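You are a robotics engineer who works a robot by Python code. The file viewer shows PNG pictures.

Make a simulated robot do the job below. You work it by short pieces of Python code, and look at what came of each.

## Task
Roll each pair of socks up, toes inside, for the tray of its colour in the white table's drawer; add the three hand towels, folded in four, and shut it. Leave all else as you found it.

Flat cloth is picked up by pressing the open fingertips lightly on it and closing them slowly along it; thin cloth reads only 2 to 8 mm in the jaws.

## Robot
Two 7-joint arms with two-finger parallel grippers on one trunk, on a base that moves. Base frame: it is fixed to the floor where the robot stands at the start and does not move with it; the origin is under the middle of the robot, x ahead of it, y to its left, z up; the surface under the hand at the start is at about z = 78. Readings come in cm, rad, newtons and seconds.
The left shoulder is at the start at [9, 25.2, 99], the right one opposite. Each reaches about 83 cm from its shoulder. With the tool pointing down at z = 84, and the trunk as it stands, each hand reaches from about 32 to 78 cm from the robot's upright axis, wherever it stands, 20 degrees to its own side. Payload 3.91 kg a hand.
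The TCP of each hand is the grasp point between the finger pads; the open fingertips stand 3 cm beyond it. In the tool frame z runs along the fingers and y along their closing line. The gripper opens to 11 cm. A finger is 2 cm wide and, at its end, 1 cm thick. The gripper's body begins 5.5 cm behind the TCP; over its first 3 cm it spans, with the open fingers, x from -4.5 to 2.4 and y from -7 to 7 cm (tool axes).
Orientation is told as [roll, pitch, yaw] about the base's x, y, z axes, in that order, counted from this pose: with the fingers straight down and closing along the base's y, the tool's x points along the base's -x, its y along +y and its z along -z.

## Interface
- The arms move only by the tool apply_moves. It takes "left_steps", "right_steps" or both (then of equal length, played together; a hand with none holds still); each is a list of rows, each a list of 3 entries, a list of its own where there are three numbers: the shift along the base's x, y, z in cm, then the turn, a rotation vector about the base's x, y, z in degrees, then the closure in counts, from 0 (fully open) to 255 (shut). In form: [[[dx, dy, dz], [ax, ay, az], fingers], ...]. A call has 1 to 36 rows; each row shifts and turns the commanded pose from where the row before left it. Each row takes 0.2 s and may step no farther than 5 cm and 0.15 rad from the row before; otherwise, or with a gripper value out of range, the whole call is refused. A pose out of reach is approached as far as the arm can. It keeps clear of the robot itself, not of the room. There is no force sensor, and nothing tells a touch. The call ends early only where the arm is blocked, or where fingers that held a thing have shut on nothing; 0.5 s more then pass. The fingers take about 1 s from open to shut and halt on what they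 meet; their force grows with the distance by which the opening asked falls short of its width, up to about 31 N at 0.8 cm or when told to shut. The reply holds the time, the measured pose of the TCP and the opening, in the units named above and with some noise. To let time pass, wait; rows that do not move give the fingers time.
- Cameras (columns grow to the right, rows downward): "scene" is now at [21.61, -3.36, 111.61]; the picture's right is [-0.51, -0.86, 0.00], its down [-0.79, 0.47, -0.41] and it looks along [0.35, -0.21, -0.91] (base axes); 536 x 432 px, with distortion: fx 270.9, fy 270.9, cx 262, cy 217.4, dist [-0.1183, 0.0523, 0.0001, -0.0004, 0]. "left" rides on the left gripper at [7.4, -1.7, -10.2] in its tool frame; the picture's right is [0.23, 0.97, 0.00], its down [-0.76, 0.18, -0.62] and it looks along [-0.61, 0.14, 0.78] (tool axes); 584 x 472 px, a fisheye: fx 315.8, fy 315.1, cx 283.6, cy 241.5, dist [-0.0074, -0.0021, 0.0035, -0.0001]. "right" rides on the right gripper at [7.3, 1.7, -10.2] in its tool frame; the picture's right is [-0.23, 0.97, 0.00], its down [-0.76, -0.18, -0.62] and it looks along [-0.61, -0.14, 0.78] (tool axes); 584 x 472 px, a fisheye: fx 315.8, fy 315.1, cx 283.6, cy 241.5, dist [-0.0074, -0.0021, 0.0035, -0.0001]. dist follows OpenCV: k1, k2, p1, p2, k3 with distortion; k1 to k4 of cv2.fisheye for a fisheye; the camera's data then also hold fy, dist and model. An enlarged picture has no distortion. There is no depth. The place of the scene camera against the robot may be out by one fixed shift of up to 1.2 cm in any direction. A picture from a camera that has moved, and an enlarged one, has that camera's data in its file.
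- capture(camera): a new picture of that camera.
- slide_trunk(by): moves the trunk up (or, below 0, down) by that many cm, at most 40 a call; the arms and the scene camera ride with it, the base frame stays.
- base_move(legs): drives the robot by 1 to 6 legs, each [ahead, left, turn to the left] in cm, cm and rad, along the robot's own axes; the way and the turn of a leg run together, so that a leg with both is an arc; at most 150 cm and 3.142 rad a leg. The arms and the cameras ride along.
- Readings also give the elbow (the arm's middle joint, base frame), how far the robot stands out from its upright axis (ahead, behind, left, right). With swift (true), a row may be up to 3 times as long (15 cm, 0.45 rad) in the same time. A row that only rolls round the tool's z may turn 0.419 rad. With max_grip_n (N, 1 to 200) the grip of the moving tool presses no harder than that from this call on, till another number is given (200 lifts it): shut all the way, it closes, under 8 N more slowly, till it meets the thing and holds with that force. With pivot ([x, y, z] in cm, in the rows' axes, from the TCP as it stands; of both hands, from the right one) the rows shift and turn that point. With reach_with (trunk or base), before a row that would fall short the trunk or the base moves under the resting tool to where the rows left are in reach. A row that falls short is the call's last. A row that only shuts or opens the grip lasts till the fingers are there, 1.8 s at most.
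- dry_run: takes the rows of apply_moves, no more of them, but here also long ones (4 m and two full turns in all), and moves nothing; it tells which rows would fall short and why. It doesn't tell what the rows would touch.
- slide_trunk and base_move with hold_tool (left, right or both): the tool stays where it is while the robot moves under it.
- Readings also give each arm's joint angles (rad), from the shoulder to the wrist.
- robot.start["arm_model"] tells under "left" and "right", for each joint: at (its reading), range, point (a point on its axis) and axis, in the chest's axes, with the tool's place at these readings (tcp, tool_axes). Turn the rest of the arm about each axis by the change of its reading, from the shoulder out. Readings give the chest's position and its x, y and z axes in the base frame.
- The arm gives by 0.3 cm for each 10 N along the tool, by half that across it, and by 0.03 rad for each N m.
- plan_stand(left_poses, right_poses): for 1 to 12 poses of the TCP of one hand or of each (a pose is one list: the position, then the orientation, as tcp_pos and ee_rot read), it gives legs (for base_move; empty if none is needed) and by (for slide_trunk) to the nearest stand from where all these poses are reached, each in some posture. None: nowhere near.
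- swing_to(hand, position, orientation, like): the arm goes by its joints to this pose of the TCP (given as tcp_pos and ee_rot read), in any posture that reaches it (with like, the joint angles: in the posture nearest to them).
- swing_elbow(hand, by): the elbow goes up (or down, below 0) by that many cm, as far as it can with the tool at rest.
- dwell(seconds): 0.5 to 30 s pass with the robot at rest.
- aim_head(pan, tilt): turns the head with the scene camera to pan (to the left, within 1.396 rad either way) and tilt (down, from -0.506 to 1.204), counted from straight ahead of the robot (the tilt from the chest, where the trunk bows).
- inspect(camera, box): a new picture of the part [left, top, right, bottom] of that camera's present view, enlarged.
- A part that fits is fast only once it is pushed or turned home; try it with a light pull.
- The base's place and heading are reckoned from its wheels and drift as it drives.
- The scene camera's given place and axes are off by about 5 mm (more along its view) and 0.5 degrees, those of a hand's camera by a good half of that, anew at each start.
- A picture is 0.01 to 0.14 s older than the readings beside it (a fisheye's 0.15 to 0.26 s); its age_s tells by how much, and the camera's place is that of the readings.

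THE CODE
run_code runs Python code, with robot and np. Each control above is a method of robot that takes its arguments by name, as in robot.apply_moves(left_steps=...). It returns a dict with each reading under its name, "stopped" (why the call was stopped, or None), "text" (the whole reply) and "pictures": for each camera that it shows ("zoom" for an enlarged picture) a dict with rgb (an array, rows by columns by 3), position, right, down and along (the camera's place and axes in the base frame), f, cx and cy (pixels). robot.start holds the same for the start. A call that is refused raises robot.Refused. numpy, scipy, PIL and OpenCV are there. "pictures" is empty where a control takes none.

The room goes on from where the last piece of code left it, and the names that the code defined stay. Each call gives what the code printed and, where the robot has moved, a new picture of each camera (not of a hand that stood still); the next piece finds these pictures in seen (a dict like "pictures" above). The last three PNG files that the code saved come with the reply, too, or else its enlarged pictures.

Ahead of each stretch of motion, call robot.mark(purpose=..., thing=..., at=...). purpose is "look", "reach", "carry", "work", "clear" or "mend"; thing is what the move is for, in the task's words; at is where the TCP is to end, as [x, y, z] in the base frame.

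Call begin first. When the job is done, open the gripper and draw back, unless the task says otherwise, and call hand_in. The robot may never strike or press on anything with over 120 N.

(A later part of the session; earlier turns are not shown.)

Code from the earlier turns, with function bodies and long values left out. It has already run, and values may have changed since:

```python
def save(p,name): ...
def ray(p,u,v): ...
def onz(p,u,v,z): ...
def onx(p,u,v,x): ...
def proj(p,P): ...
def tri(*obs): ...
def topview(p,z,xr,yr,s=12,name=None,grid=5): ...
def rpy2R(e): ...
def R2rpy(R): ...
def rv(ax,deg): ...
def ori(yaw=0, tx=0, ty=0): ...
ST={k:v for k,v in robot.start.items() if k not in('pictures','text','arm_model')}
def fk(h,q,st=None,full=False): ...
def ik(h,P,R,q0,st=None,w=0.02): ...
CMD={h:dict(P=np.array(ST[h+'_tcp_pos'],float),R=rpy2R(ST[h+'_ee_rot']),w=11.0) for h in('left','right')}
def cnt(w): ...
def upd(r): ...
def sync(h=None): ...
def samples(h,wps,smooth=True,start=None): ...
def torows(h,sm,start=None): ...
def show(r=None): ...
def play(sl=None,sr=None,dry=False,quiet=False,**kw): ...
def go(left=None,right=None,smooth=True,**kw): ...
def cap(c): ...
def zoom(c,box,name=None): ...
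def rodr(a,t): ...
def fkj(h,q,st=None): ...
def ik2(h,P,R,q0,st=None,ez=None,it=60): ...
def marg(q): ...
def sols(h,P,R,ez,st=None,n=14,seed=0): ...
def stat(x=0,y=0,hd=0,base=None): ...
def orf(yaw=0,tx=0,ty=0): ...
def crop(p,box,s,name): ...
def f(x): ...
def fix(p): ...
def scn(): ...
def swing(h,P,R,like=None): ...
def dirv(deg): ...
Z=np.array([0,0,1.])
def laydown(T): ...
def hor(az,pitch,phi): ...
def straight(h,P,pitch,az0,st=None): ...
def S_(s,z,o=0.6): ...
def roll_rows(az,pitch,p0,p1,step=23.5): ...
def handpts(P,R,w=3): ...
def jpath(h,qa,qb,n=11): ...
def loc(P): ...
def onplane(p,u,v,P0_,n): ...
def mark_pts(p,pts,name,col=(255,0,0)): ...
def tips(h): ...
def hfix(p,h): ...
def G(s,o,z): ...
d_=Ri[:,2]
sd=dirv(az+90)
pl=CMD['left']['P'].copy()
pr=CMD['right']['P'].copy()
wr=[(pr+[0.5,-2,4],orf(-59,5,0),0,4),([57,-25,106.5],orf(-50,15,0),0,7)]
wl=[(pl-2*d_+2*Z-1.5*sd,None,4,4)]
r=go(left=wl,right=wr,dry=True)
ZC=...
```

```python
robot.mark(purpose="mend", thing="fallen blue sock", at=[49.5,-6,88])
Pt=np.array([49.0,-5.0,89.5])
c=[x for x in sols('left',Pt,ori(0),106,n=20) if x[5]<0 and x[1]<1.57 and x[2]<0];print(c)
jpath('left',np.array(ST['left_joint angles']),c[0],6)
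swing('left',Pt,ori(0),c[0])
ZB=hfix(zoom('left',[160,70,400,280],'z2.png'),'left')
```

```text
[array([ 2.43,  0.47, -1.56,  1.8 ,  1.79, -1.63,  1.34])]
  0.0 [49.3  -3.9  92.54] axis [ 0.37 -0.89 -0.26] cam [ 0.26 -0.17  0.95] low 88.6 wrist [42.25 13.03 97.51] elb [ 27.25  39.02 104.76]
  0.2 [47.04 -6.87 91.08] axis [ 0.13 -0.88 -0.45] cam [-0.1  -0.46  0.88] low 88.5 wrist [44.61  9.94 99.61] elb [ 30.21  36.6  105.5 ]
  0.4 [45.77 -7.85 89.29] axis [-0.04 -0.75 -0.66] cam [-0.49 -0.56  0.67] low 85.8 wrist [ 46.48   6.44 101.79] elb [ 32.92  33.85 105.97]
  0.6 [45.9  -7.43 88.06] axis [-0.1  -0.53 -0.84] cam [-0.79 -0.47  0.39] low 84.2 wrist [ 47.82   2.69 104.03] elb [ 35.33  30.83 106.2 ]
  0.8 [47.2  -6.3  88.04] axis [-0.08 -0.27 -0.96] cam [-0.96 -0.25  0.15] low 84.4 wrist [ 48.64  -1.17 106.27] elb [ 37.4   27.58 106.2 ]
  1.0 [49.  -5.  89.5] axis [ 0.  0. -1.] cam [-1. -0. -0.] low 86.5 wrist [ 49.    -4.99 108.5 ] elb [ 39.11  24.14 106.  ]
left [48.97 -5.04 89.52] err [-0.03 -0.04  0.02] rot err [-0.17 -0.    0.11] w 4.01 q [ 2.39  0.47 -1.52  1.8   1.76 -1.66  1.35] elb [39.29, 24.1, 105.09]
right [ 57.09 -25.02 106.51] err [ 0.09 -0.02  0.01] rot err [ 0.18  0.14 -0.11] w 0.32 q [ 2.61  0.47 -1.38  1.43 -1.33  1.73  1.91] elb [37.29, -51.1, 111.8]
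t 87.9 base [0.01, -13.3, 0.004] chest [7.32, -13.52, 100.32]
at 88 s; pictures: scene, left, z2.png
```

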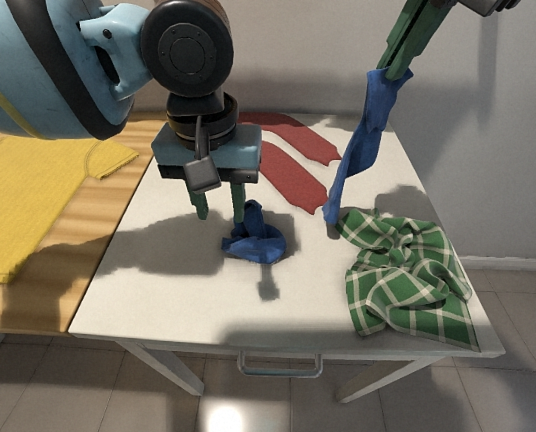

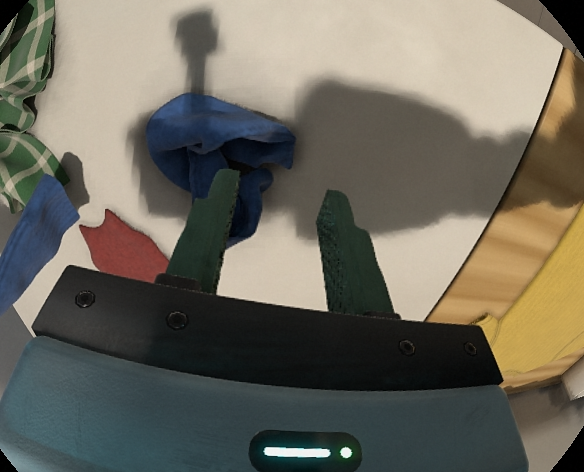

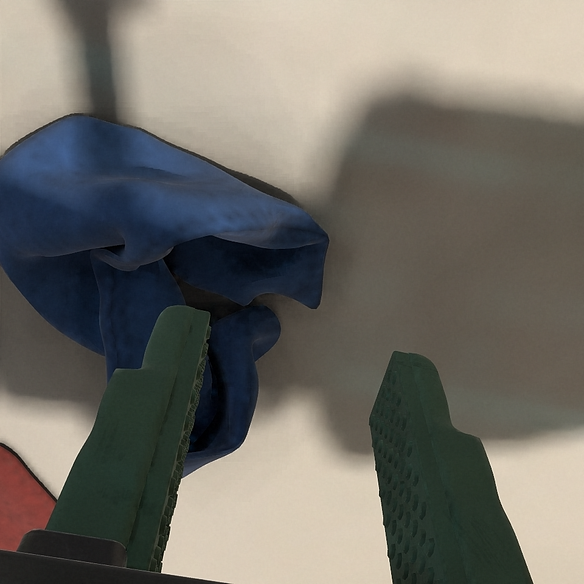

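```python
for k,o in {'corner flat':[(ZB,318,308),(ZC,122,262)],'corner up':[(ZB,328,237),(ZC,114,312)],'flat2':[(ZB,246,305),(ZC,190,254)],'top':[(ZB,205,237),(ZC,215,268)],'cuffcorner':[(ZB,278,335),(ZC,160,245)]}.items():
    print(k,tri(*o))
topview(ZB,79,(44,62),(-17,1),40,'t1.png',grid=2);
```

```text
corner flat (array([50.84, -4.19, 78.98]), [0.42, 0.42])
corner up (array([48.06, -4.59, 79.94]), [0.4, 0.4])
flat2 (array([51.5 , -6.57, 78.76]), [0.44, 0.44])
top (array([48.1 , -8.12, 82.57]), [0.54, 0.54])
cuffcorner (array([53.25, -5.06, 76.94]), [0.35, 0.35])
at 88 s; pictures: t1.png
```

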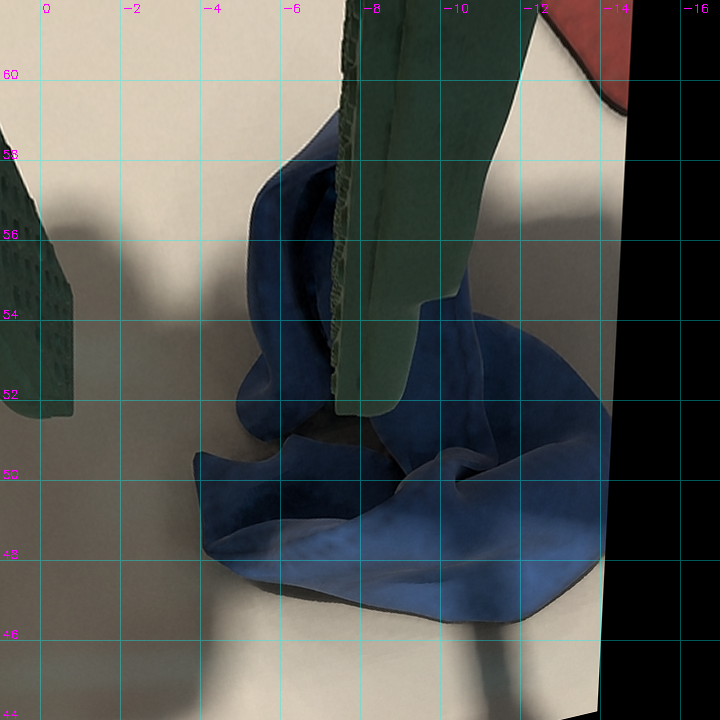

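```python
robot.mark(purpose="mend", thing="fallen blue sock", at=[48,-5.8,81.1])
p=np.array([48.0,-5.8,81.1])
go(left=[(None,ori(-46),3.8,2)],quiet=True)
go(left=[(p+4.5*Z,ori(-90),3.8,6),(p+0.6*Z,None,3.8,3),(p,None,3.8,1),(p,None,0,6),(None,None,0,2)],smooth=False)
zoom('left',[160,70,400,280],'z2.png');
```

```text
left [47.98 -5.83 81.29] err [-0.02 -0.03  0.19] rot err [-0.11 -0.52  0.1 ] w 0.29 q [ 2.2   0.47 -1.53  1.88  1.57 -1.61 -0.16] elb [39.9, 24.0, 99.1]
right [ 57.06 -25.03 106.54] err [ 0.06 -0.03  0.04] rot err [ 0.18  0.14 -0.11] w 0.32 q [ 2.61  0.47 -1.38  1.42 -1.33  1.73  1.91] elb [37.29, -51.1, 111.8]
t 98.7 base [0.01, -13.31, 0.004] chest [7.32, -13.54, 100.2]
at 99 s; pictures: scene, left, z2.png
```

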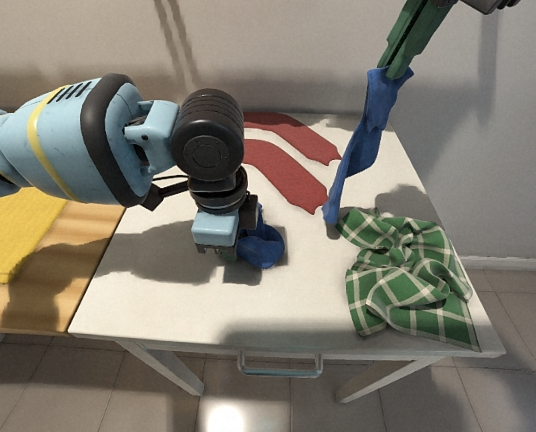

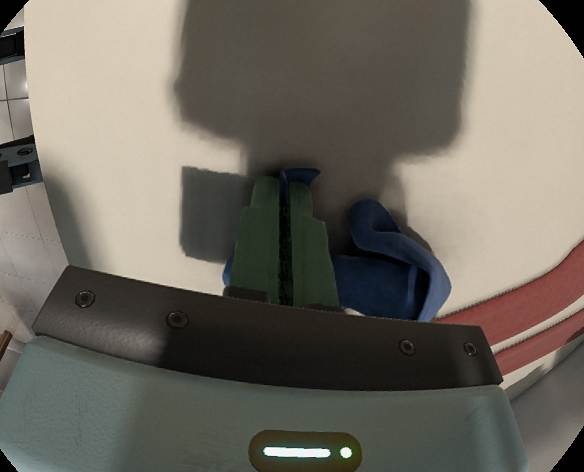

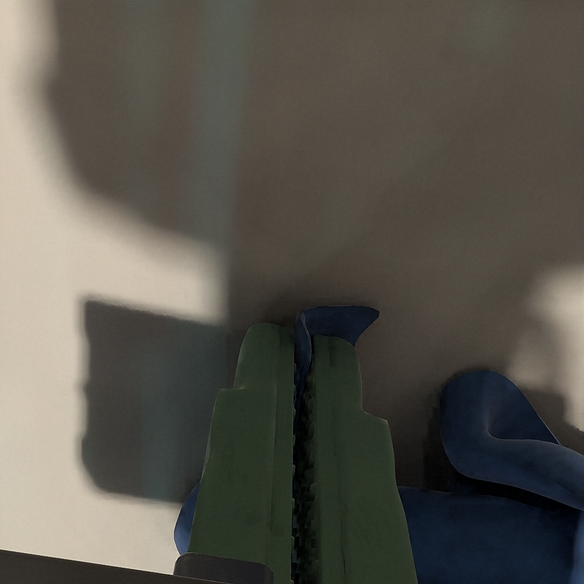

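```python
robot.mark(purpose="mend", thing="fallen blue sock", at=[54,8,112])
w=[([50,-5,92],ori(-90),0,4),([52,0,104],ori(-80,0,15),0,5),([54,8,112.5],ori(-70,0,35),0,5)]
r=go(left=w,dry=True)
if 'every row' in r['text']:
    go(left=w)
    zoom('left',[160,70,400,280],'z2.png');
```

```text
left rows 14 max step 2.89 max deg 4.47
every row is in reach
left [ 53.97   8.03 112.5 ] err [-0.03  0.03  0.  ] rot err [-0.04  0.09 -0.08] w 0.27 q [ 2.48  0.78 -1.06  1.5   1.99 -1.7  -0.29] elb [32.8, 33.39, 107.5]
right [ 57.08 -25.04 106.53] err [ 0.08 -0.04  0.03] rot err [ 0.18  0.14 -0.11] w 0.32 q [ 2.61  0.47 -1.38  1.43 -1.33  1.73  1.91] elb [37.29, -51.1, 111.8]
t 102.0 base [-0.0, -13.3, 0.004] chest [7.33, -13.54, 100.23]
at 102 s; pictures: scene, left, z2.png
```

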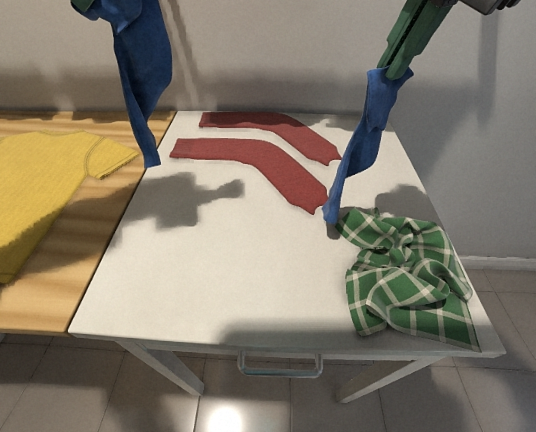

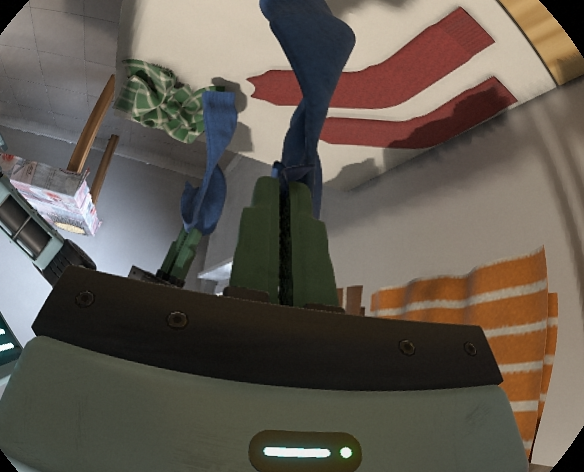

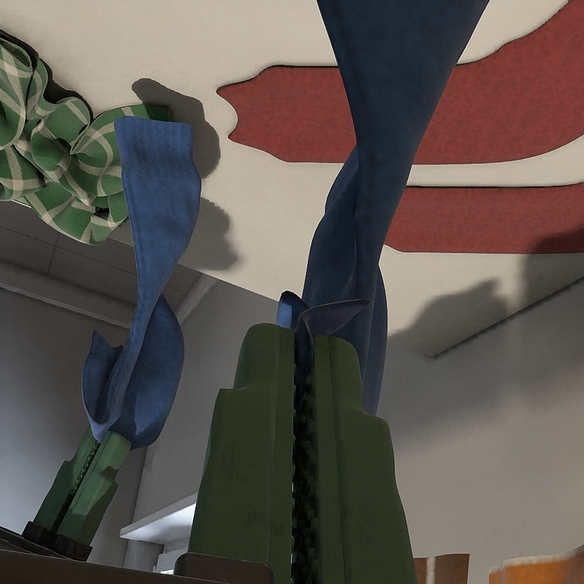

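```python
zoom('scene',[290,55,450,235],'z1.png');zoom('left',[160,80,270,250],'z2.png');zoom('scene',[50,0,220,180],'z3.png');
```

```text
at 106 s; pictures: z1.png, z2.png, z3.png
```

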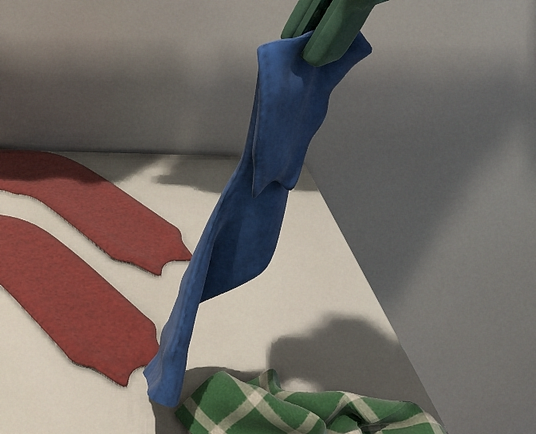

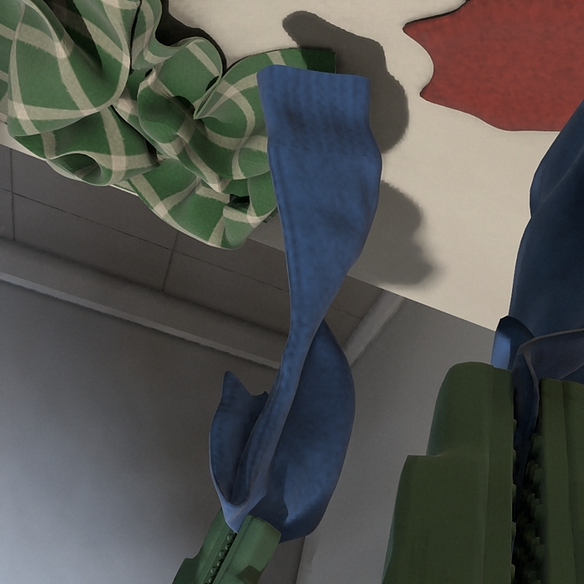

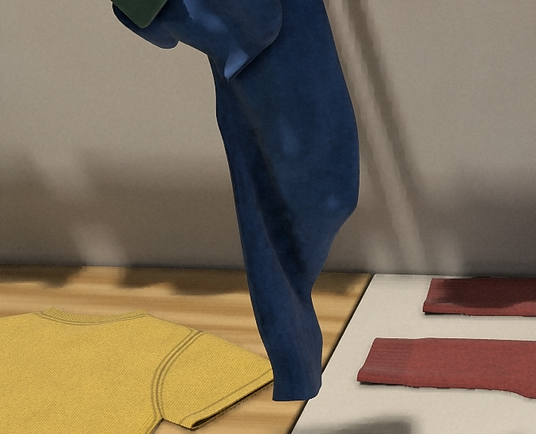

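```python
robot.mark(purpose="mend", thing="fallen blue sock", at=[51,-10,88])
def ft(F,R): return np.array(F,float)-3*R[:,2]
Ra,Rb,Rc,Rd=ori(-70,0,33),ori(-65,0,22),ori(-58,0,8),ori(-50)
w=[(ft([57,13.5,107.5],Ra),Ra,0,4),(ft([57.5,4,100.5],Rb),Rb,0,5),(ft([56.5,-4.5,92.5],Rc),Rc,0,5),(ft([51.5,-10,86.5],Rd),Rd,0,4)]
r=go(left=w,dry=True)
if 'every row' in r['text']:
    go(left=w)
    zoom('left',[130,0,450,280],'z2.png');zoom('scene',[130,130,310,280],'z3.png');zoom('right',[290,130,420,260],'z1.png')
```

```text
left rows 18 max step 3.16 max deg 3.13
every row is in reach
left [ 51.45 -10.01  89.49] err [-0.05 -0.01 -0.01] rot err [ 0.06 -0.25 -0.02] w 0.27 q [ 2.34  0.3  -1.47  1.61  1.71 -1.7   0.45] elb [41.19, 18.81, 104.02]
right [ 57.08 -25.04 106.53] err [ 0.08 -0.04  0.03] rot err [ 0.18  0.14 -0.11] w 0.32 q [ 2.61  0.47 -1.38  1.43 -1.33  1.73  1.91] elb [37.29, -51.1, 111.8]
t 109.9 base [0.01, -13.31, 0.004] chest [7.32, -13.53, 100.24]
at 110 s; pictures: scene, left, z2.png, z3.png, z1.png
```

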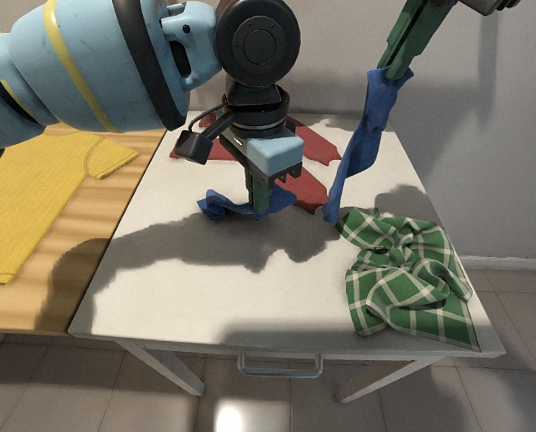

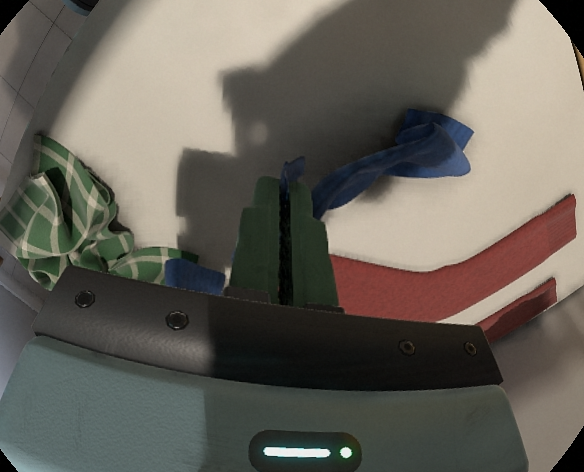

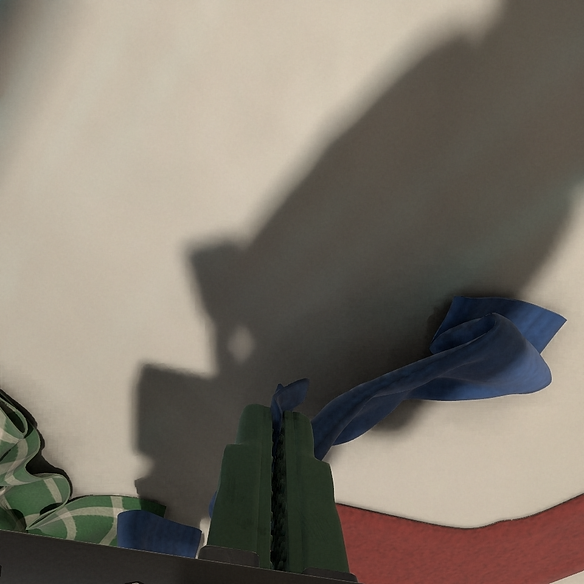

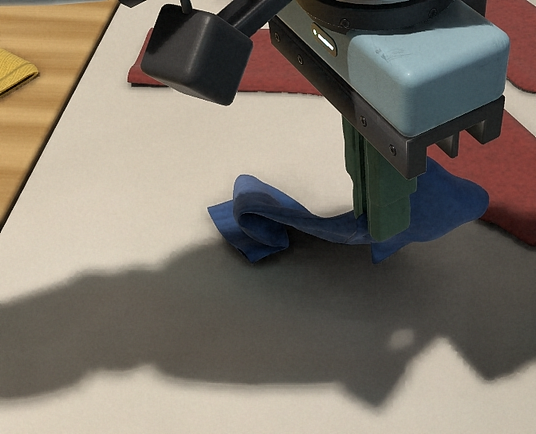

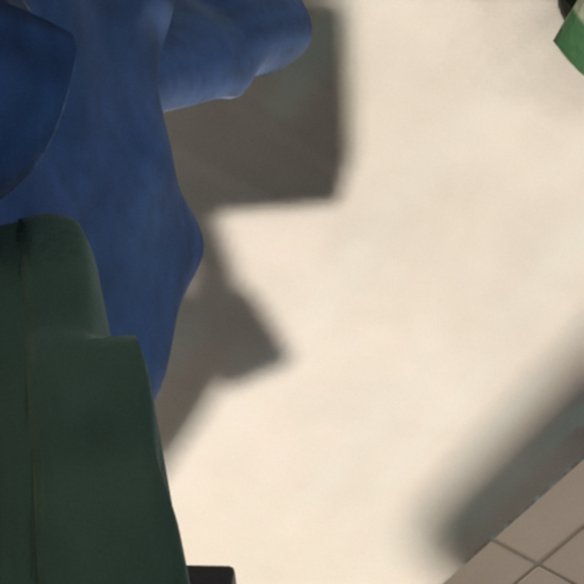

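```python
Ra=ori(-10,-10,0);Rb=ori(40,-30,0)
w=[(ft([53,-3,98],Ra),Ra,0,6),(ft([57,10,109],Rb),Rb,0,8)]
r=go(left=w,dry=True)
if 'every row' in r['text']:
    go(left=w)
    zoom('scene',[40,0,240,200],'z3.png');zoom('left',[130,60,450,320],'z2.png')
```

```text
left rows 14 max step 2.4 max deg 6.86
every row is in reach
left [ 56.03  11.12 111.62] err [-0.01 -0.03  0.02] rot err [ 0.07  0.06 -0.01] w 0.27 q [ 2.63  0.83 -1.29  1.51  1.91 -1.65  1.52] elb [30.7, 34.41, 110.01]
right [ 57.08 -25.04 106.51] err [ 0.08 -0.04  0.01] rot err [ 0.18  0.14 -0.11] w 0.32 q [ 2.61  0.47 -1.38  1.43 -1.33  1.73  1.91] elb [37.29, -51.1, 111.8]
t 113.7 base [-0.0, -13.3, 0.004] chest [7.33, -13.54, 100.22]
at 114 s; pictures: scene, left, z3.png, z2.png
```

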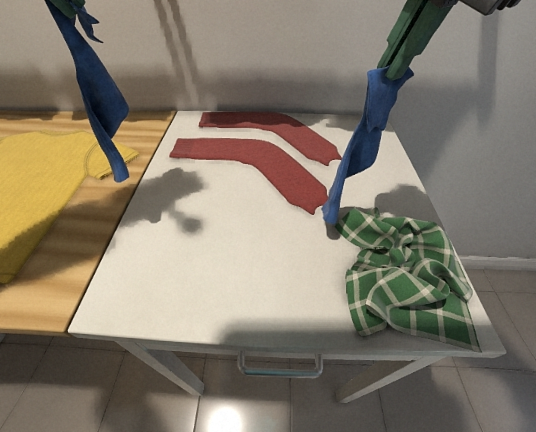

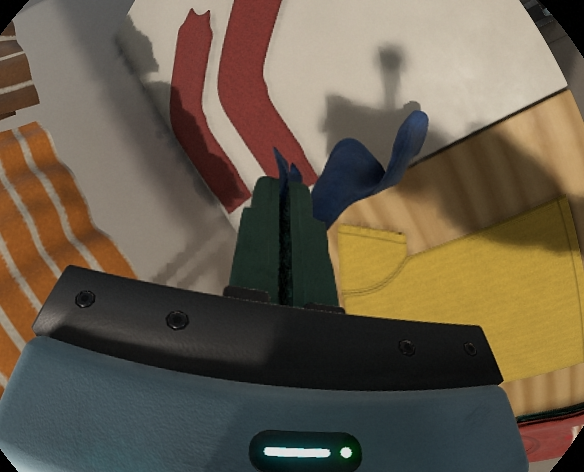

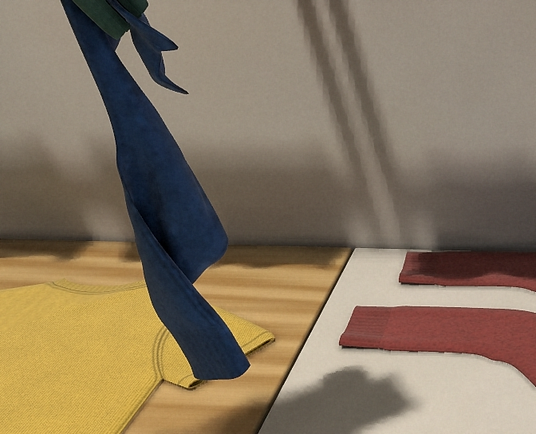

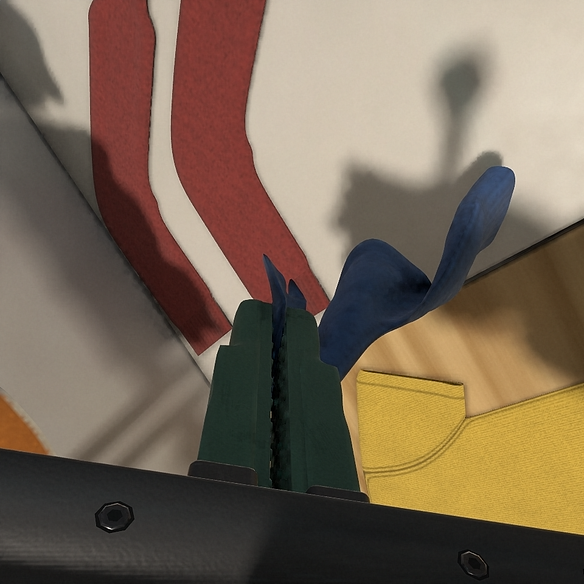

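```python
ZC=fix(zoom('scene',[40,0,240,200]));ZB=hfix(zoom('left',[130,60,450,320]),'left')
print('heel',tri((ZC,227,247),(ZB,368,240)))
for a_ in[(198,379),(248,372)]:
    for b_ in[(498,167),(514,175),(490,245),(468,258)]:
        print(a_,b_,tri((ZC,*a_),(ZB,*b_)))
print('ankle',tri((ZC,122,185),(ZB,422,315)))
zoom('left',[300,100,440,230],'z2.png');zoom('scene',[60,50,150,190],'z3.png');
```

```text
heel (array([57.04,  9.11, 97.48]), [0.14, 0.14])
(198, 379) (498, 167) (array([50.74,  9.72, 92.05]), [0.75, 0.75])
(198, 379) (514, 175) (array([50.59, 10.2 , 91.84]), [0.3, 0.3])
(198, 379) (490, 245) (array([53.58, 13.23, 89.06]), [0.17, 0.17])
(198, 379) (468, 258) (array([54.86, 13.79, 88.27]), [0.66, 0.66])
(248, 372) (498, 167) (array([51.86,  8.73, 90.99]), [0.65, 0.65])
(248, 372) (514, 175) (array([51.64,  9.16, 90.93]), [1.13, 1.13])
(248, 372) (490, 245) (array([54.82, 12.13, 88.03]), [1.44, 1.44])
(248, 372) (468, 258) (array([56.31, 12.77, 86.95]), [1.0, 1.0])
ankle (array([ 54.96,  12.76, 101.82]), [0.2, 0.2])
at 118 s; pictures: z2.png, z3.png
```

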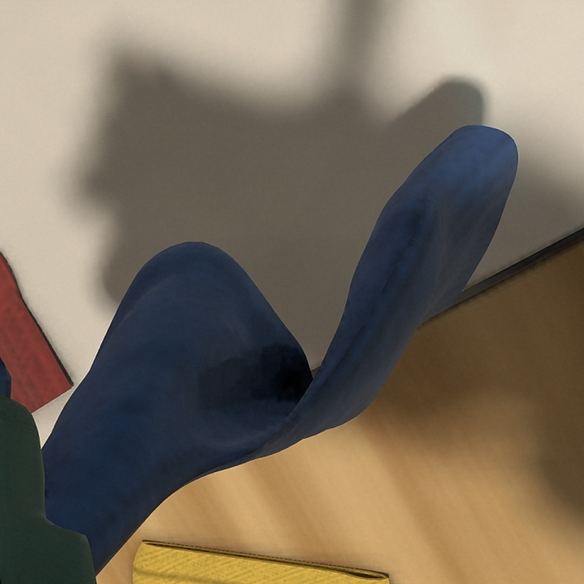

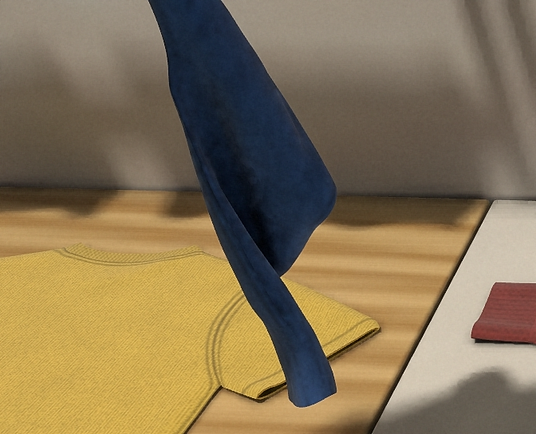

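```python
Rs=[ori(40,-28,0),ori(50,-20,-5),ori(50,-8,-12),ori(45,0,-15),ori(42,0,-8)]
Fs=[[60,16,106.5],[60,7,101],[58.5,-2.5,93.5],[53.5,-9.5,86],[47.5,-13.5,80.3]]
w=[(ft(F,R),R,0,n) for F,R,n in zip(Fs,Rs,[4,5,5,5,5])]
r=go(left=w,dry=True)
if 'every row' in r['text']:
    go(left=w)
    zoom('scene',[130,150,330,300],'z3.png');zoom('left',[130,60,500,330],'z2.png')
```

```text
left rows 24 max step 2.84 max deg 2.78
every row is in reach
left [ 47.76 -13.22  83.21] err [-0.05  0.   -0.06] rot err [-0.05  0.06  0.17] w 0.27 q [ 2.29  0.29 -1.59  1.69  1.78 -1.49  2.13] elb [41.5, 18.31, 102.01]
right [ 57.07 -25.02 106.52] err [ 0.07 -0.02  0.02] rot err [ 0.18  0.14 -0.11] w 0.32 q [ 2.61  0.47 -1.38  1.43 -1.33  1.73  1.91] elb [37.29, -51.1, 111.8]
t 123.7 base [0.01, -13.3, 0.004] chest [7.31, -13.52, 100.27]
at 124 s; pictures: scene, left, z3.png, z2.png
```

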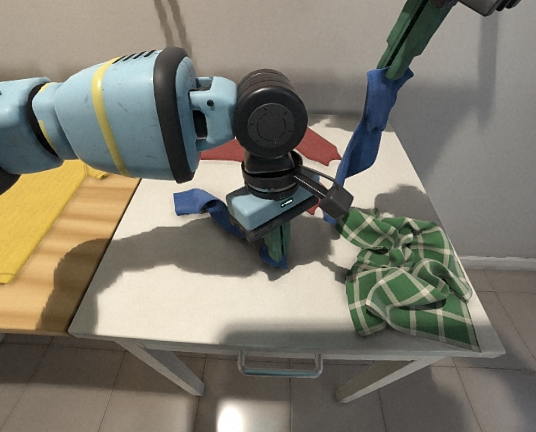

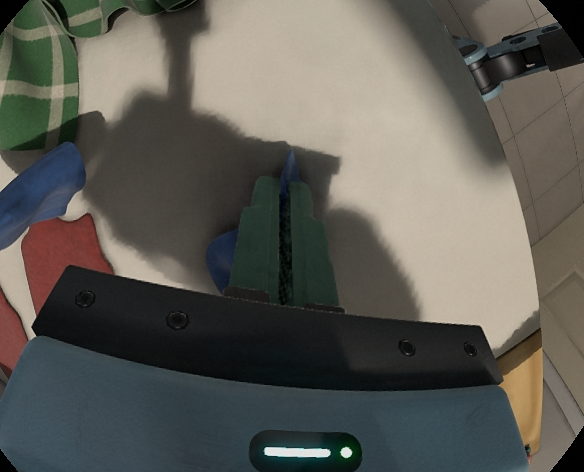

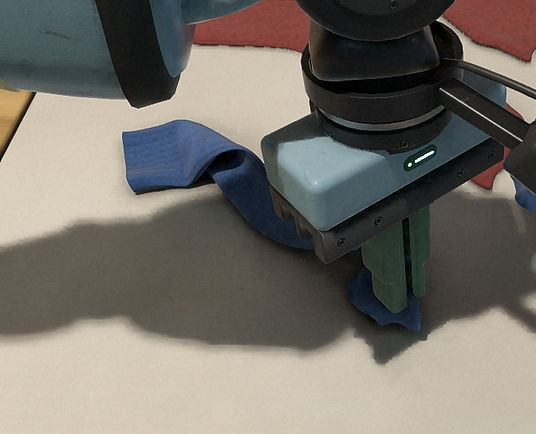

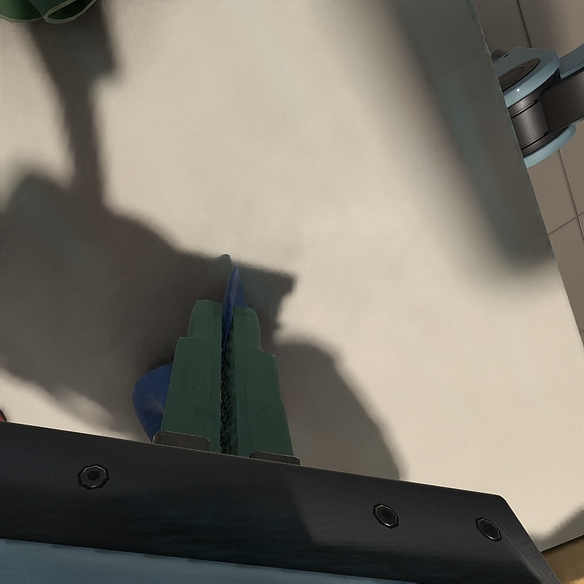

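```python
p=np.array([47.3,-13.7,81.3]);R=ori(42)
go(left=[(p,R,0,3),(p,R,4.5,6),(None,None,None,1),(p+[0,1,5],R,4.5,3),([50,6,92],ori(10),4.5,6)],smooth=False)
ZC=fix(zoom('scene',[150,160,320,300],'z3.png'));topview(ZC,78.7,(40,68),(-22,14),24,'t1.png',grid=2);
```

```text
left [49.97  6.09 92.02] err [-0.03  0.09  0.02] rot err [-0.3   0.06  0.03] w 4.52 q [ 2.46  0.75 -1.54  1.86  1.82 -1.71  1.3 ] elb [34.3, 32.29, 105.79]
right [ 57.07 -25.04 106.51] err [ 0.07 -0.04  0.01] rot err [ 0.18  0.14 -0.11] w 0.32 q [ 2.61  0.47 -1.38  1.42 -1.33  1.74  1.91] elb [37.3, -51.11, 111.69]
t 129.0 base [0.01, -13.3, 0.004] chest [7.35, -13.52, 100.14]
at 129 s; pictures: scene, left, z3.png, t1.png
```

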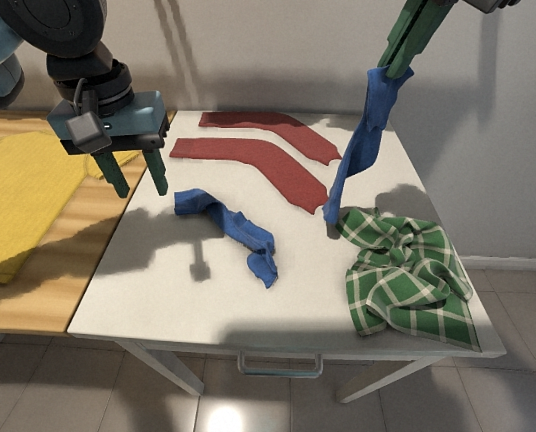

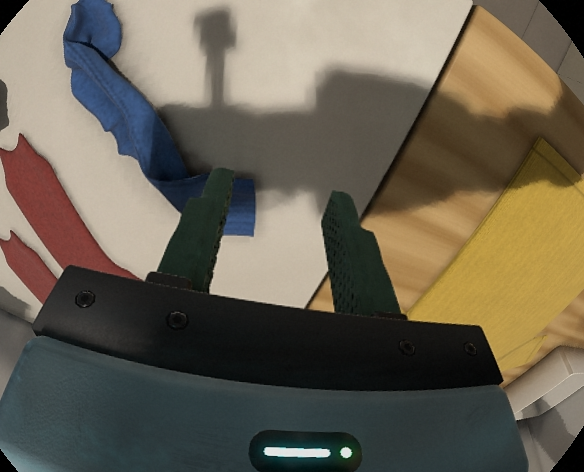

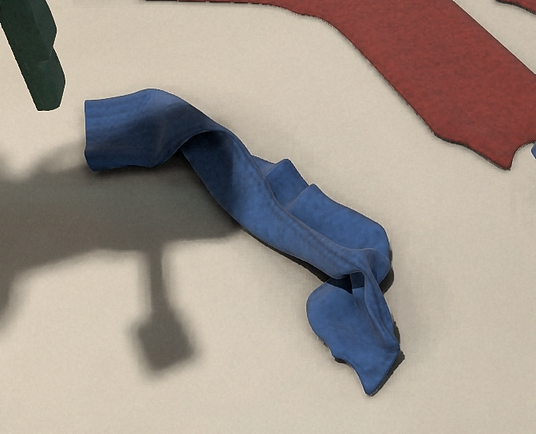

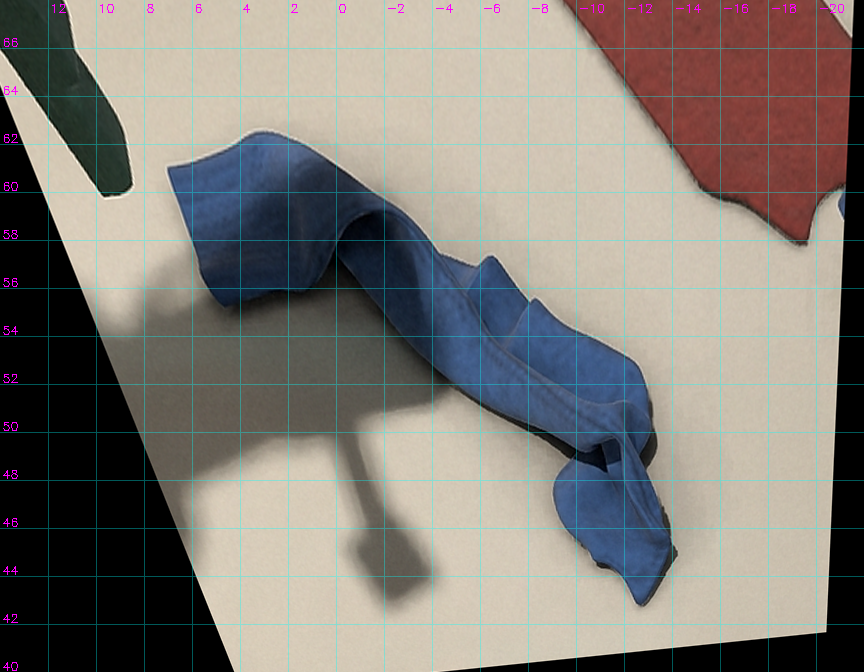

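```python
robot.mark(purpose="mend", thing="blue socks", at=[59.5,2,104])
Ra=orf(-40,28,0);Rb=orf(-28,40,0)
wr=[(ft([59,-10,105],Ra),Ra,0,6),(ft([60.5,3.5,102.5],Rb),Rb,0,8)]
wl=[([50,21,93],ori(10),5.0,7)]
r=go(left=wl,right=wr,dry=True)
if 'every row' in r['text']:
    go(left=wl,right=wr)
    ZC=fix(zoom('scene',[120,110,280,250],'z3.png'));ZB=hfix(zoom('left',[20,60,280,300],'z2.png'),'left')
```

```text
left rows 14 max step 2.15 max deg 0.0
right rows 14 max step 2.62 max deg 2.73
every row is in reach
left [49.93 20.98 92.91] err [-0.07 -0.02 -0.09] rot err [-0.13  0.09 -0.03] w 5.11 q [ 2.46  1.07 -1.51  1.82  1.77 -1.81  0.94] elb [26.59, 39.6, 104.0]
right [ 59.68   1.77 104.81] err [ 0.09 -0.03  0.01] rot err [-0.01  0.    0.12] w 0.32 q [ 2.47 -0.03 -1.3   1.11 -1.52  1.22  1.69] elb [40.79, -34.82, 108.49]
t 132.6 base [0.01, -13.31, 0.004] chest [7.31, -13.54, 100.27]
at 133 s; pictures: scene, right, left, z3.png, z2.png
```

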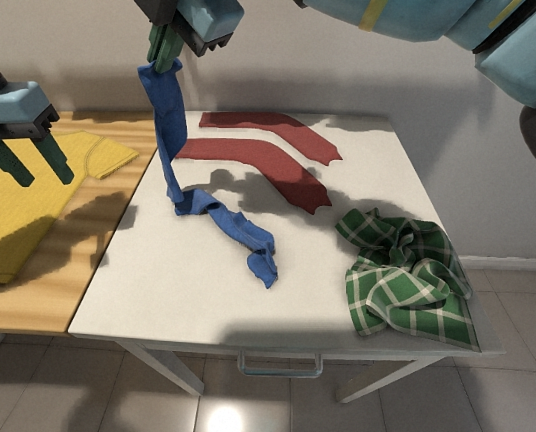

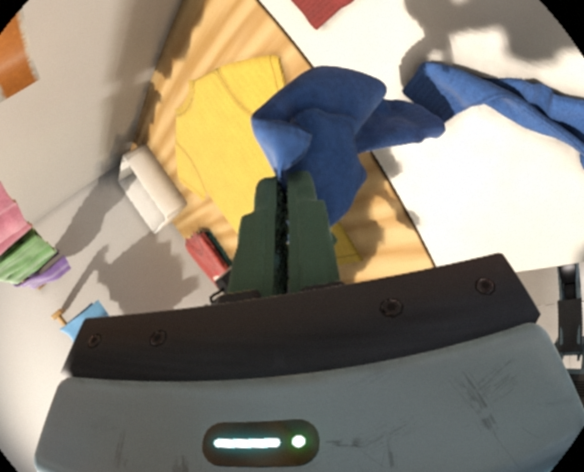

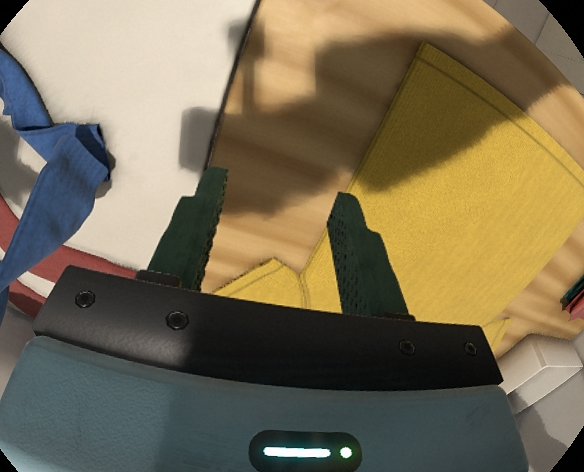

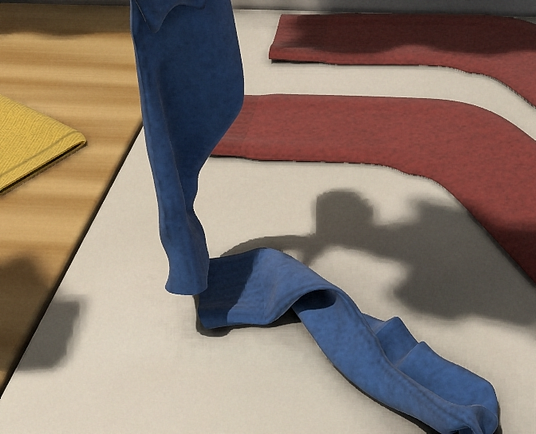

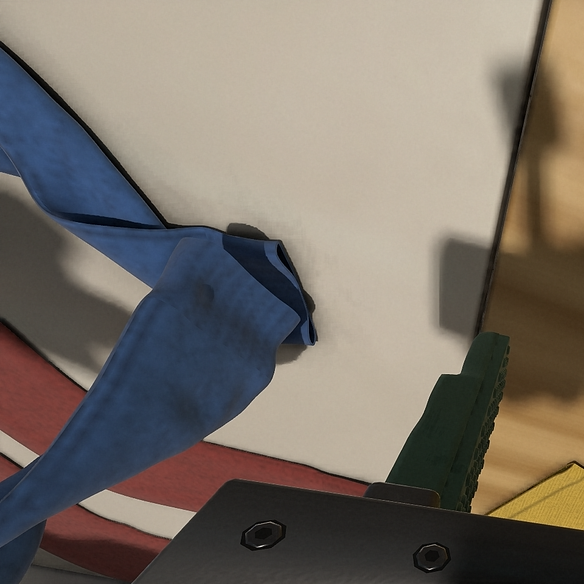

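```python
for a_ in[(167,291),(207,290)]:
    for b_ in[(222,240),(300,320)]:
        print(a_,b_,tri((ZC,*a_),(ZB,*b_)))
print('lying',onz(ZB,281,240,79),onz(ZB,317,343,79),onz(ZC,198,328,79),onz(ZC,208,260,79))
zoom('left',[70,105,130,195],'z2.png');zoom('right',[370,45,480,155],'z1.png');zoom('scene',[160,175,220,225],'z3.png');
```

```text
(167, 291) (222, 240) (array([53.79,  5.49, 82.85]), [0.31, 0.31])
(167, 291) (300, 320) (array([57.65,  7.52, 79.67]), [0.4, 0.4])
(207, 290) (222, 240) (array([55.1 ,  4.21, 81.2 ]), [0.71, 0.71])
(207, 290) (300, 320) (array([59.59,  6.3 , 77.41]), [0.03, 0.03])
lying [54.32  6.05 79.  ] [59.71  7.97 79.  ] [54.96  4.99 79.  ] [60.67  6.2  79.  ]
at 134 s; pictures: z2.png, z1.png, z3.png
```

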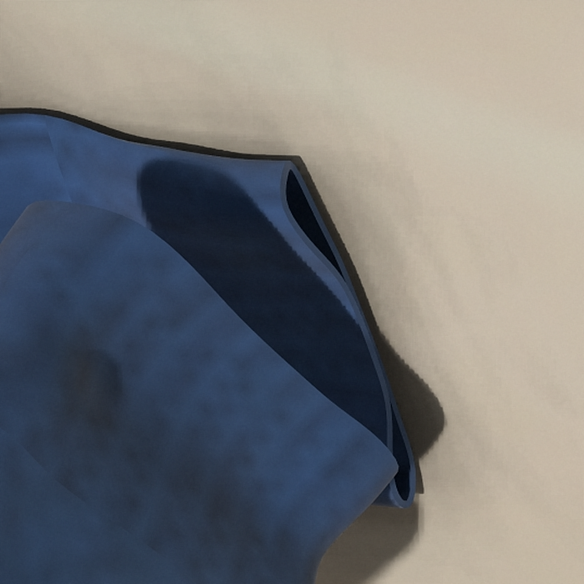

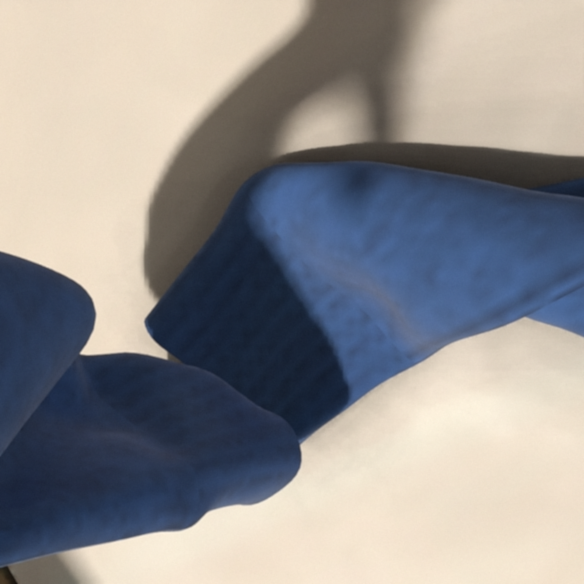

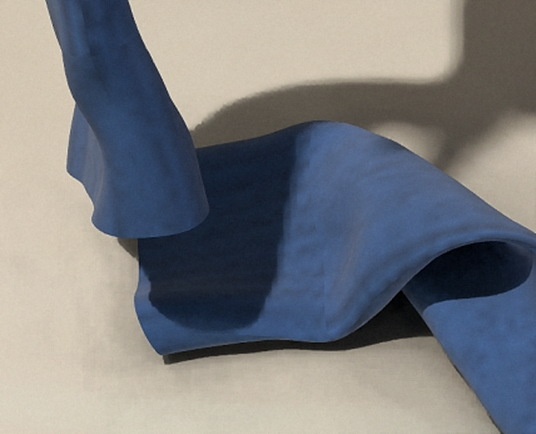

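```python
Rs=[orf(-28,40,0),orf(-28,38,0),orf(-28,30,0),orf(-28,20,0),orf(-30,10,0)]
Fs=[[61.3,5.2,101.5],[62,1.8,98.5],[63,-2.8,93.5],[62.8,-7.2,88.5],[60.8,-11,84]]
w=[(ft(F,R),R,0,n) for F,R,n in zip(Fs,Rs,[3,3,3,3,3])]
r=go(right=w,dry=True)
if 'every row' in r['text']:
    go(right=w)
    ZC=fix(zoom('scene',[150,150,310,290],'z3.png'));ZB=hfix(zoom('left',[0,40,200,240],'z2.png'),'left')
```

```text
right rows 15 max step 2.29 max deg 3.4
every row is in reach
left [49.94 20.99 92.9 ] err [-0.06 -0.01 -0.1 ] rot err [-0.13  0.09 -0.03] w 5.11 q [ 2.46  1.07 -1.51  1.82  1.77 -1.81  0.94] elb [26.59, 39.6, 104.0]
right [ 60.6 -11.5  87. ] err [ 0.06 -0.05  0.05] rot err [ 0.21 -0.26 -0.11] w 0.32 q [ 2.3   0.14 -1.52  1.22 -1.51  1.49  1.62] elb [42.21, -40.2, 102.5]
t 137.4 base [0.01, -13.31, 0.004] chest [7.32, -13.54, 100.26]
at 138 s; pictures: scene, right, z3.png, z2.png
```

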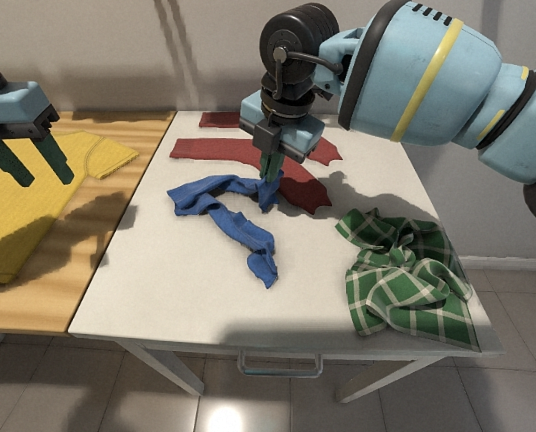

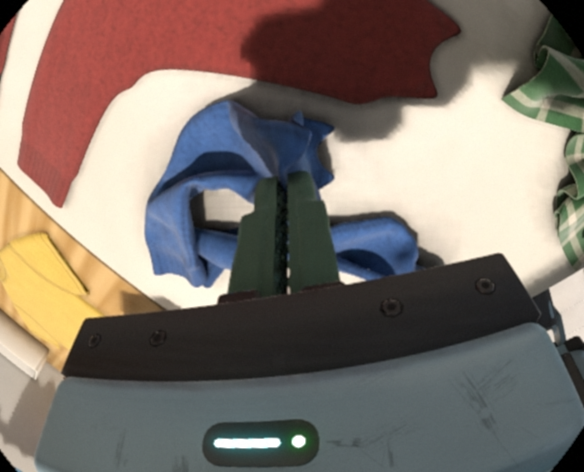

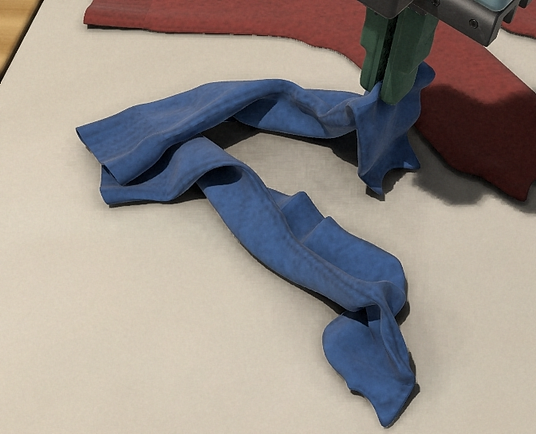

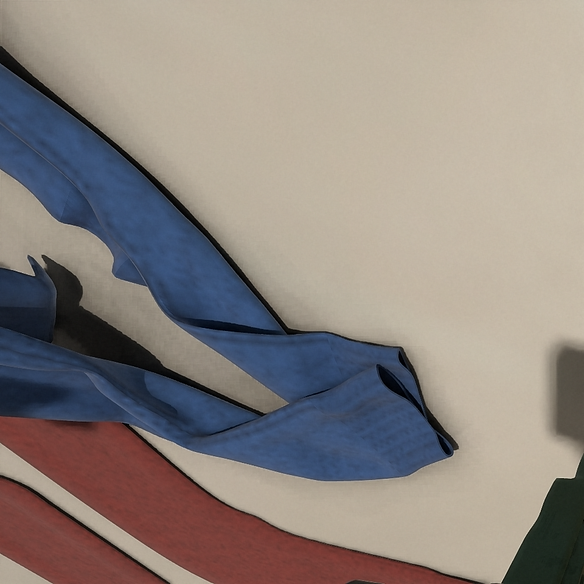

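```python
ZC=fix(zoom('scene',[160,165,240,235],'z3.png'))
topview(ZC,79.0,(52,70),(-6,12),40,'t1.png',grid=2);
ZB=hfix(zoom('left',[20,100,140,220]),'left');topview(ZB,79.0,(52,70),(-6,12),40,'t2.png',grid=2);
```

```text
at 138 s; pictures: z3.png, t1.png, t2.png
```

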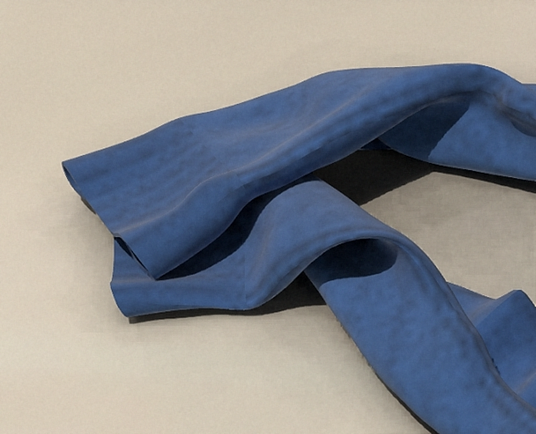

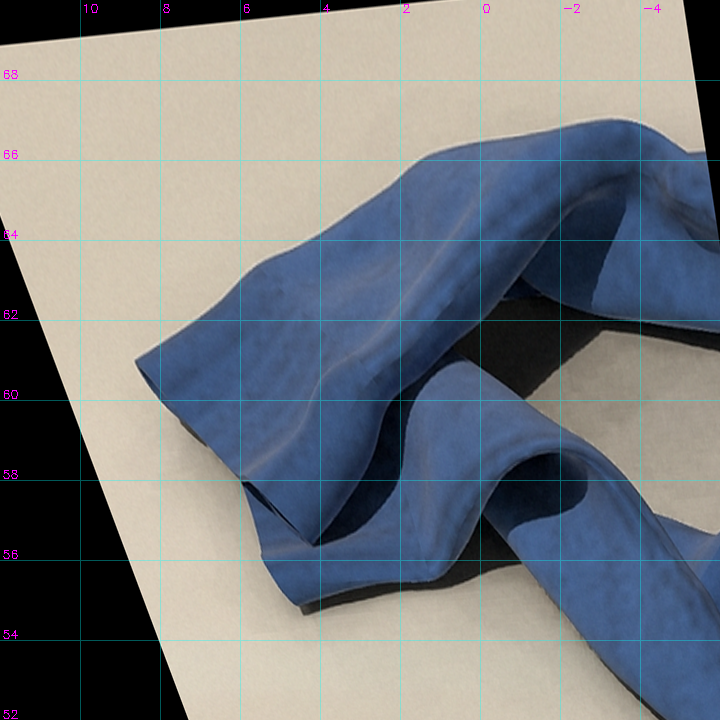

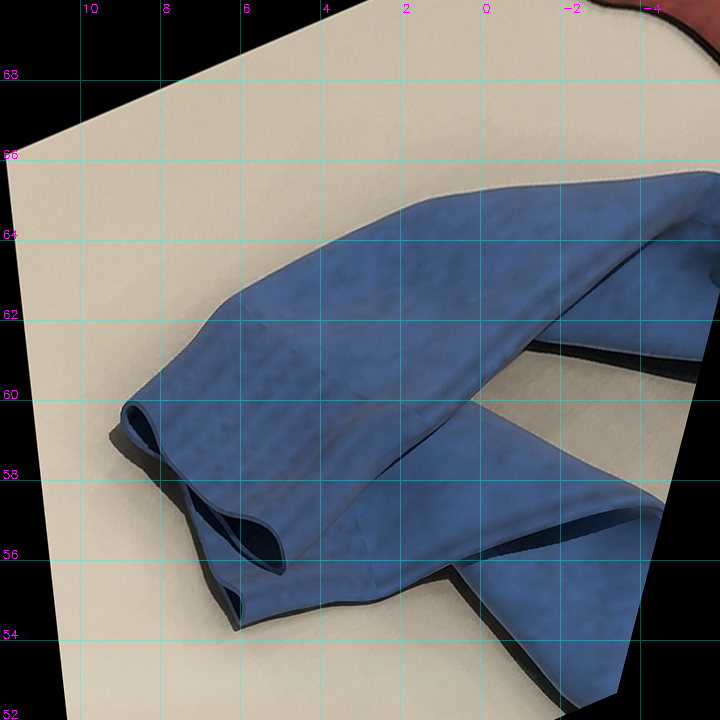

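```python
pr=CMD['right']['P'].copy()
hd=dirv(-65);pc=np.array([58.9,3.9,81.15])
wr=[(pr+[0,0,-1],None,3.5,3),(pr+[0,0,3],None,3.5,3),([58,-27,95],orf(-30,20,0),4.0,7)]
wl=[([55,12,90],ori(20),4.4,5),(pc+3.0*Z,ori(25),4.4,6),(pc+2.0*Z,ori(25),4.4,2)]
go(left=wl,right=wr)
ZB=hfix(zoom('left',[150,90,420,300]),'left');topview(ZB,79.0,(52,70),(-6,12),40,'t2.png',grid=2);
```

```text
left [58.91  3.93 83.04] err [ 0.01  0.03 -0.11] rot err [ 0.15 -0.06 -0.08] w 4.43 q [ 2.29  0.56 -1.6   1.51  1.64 -1.59  1.38] elb [38.51, 26.99, 101.39]
right [ 58.11 -26.95  95.05] err [0.11 0.05 0.05] rot err [ 0.11  0.2  -0.23] w 4.1 q [ 2.37  0.64 -1.39  1.63 -1.41  1.49  1.55] elb [37.0, -56.2, 104.19]
t 140.7 base [0.01, -13.3, 0.004] chest [7.36, -13.53, 100.17]
at 141 s; pictures: scene, right, left, t2.png
```

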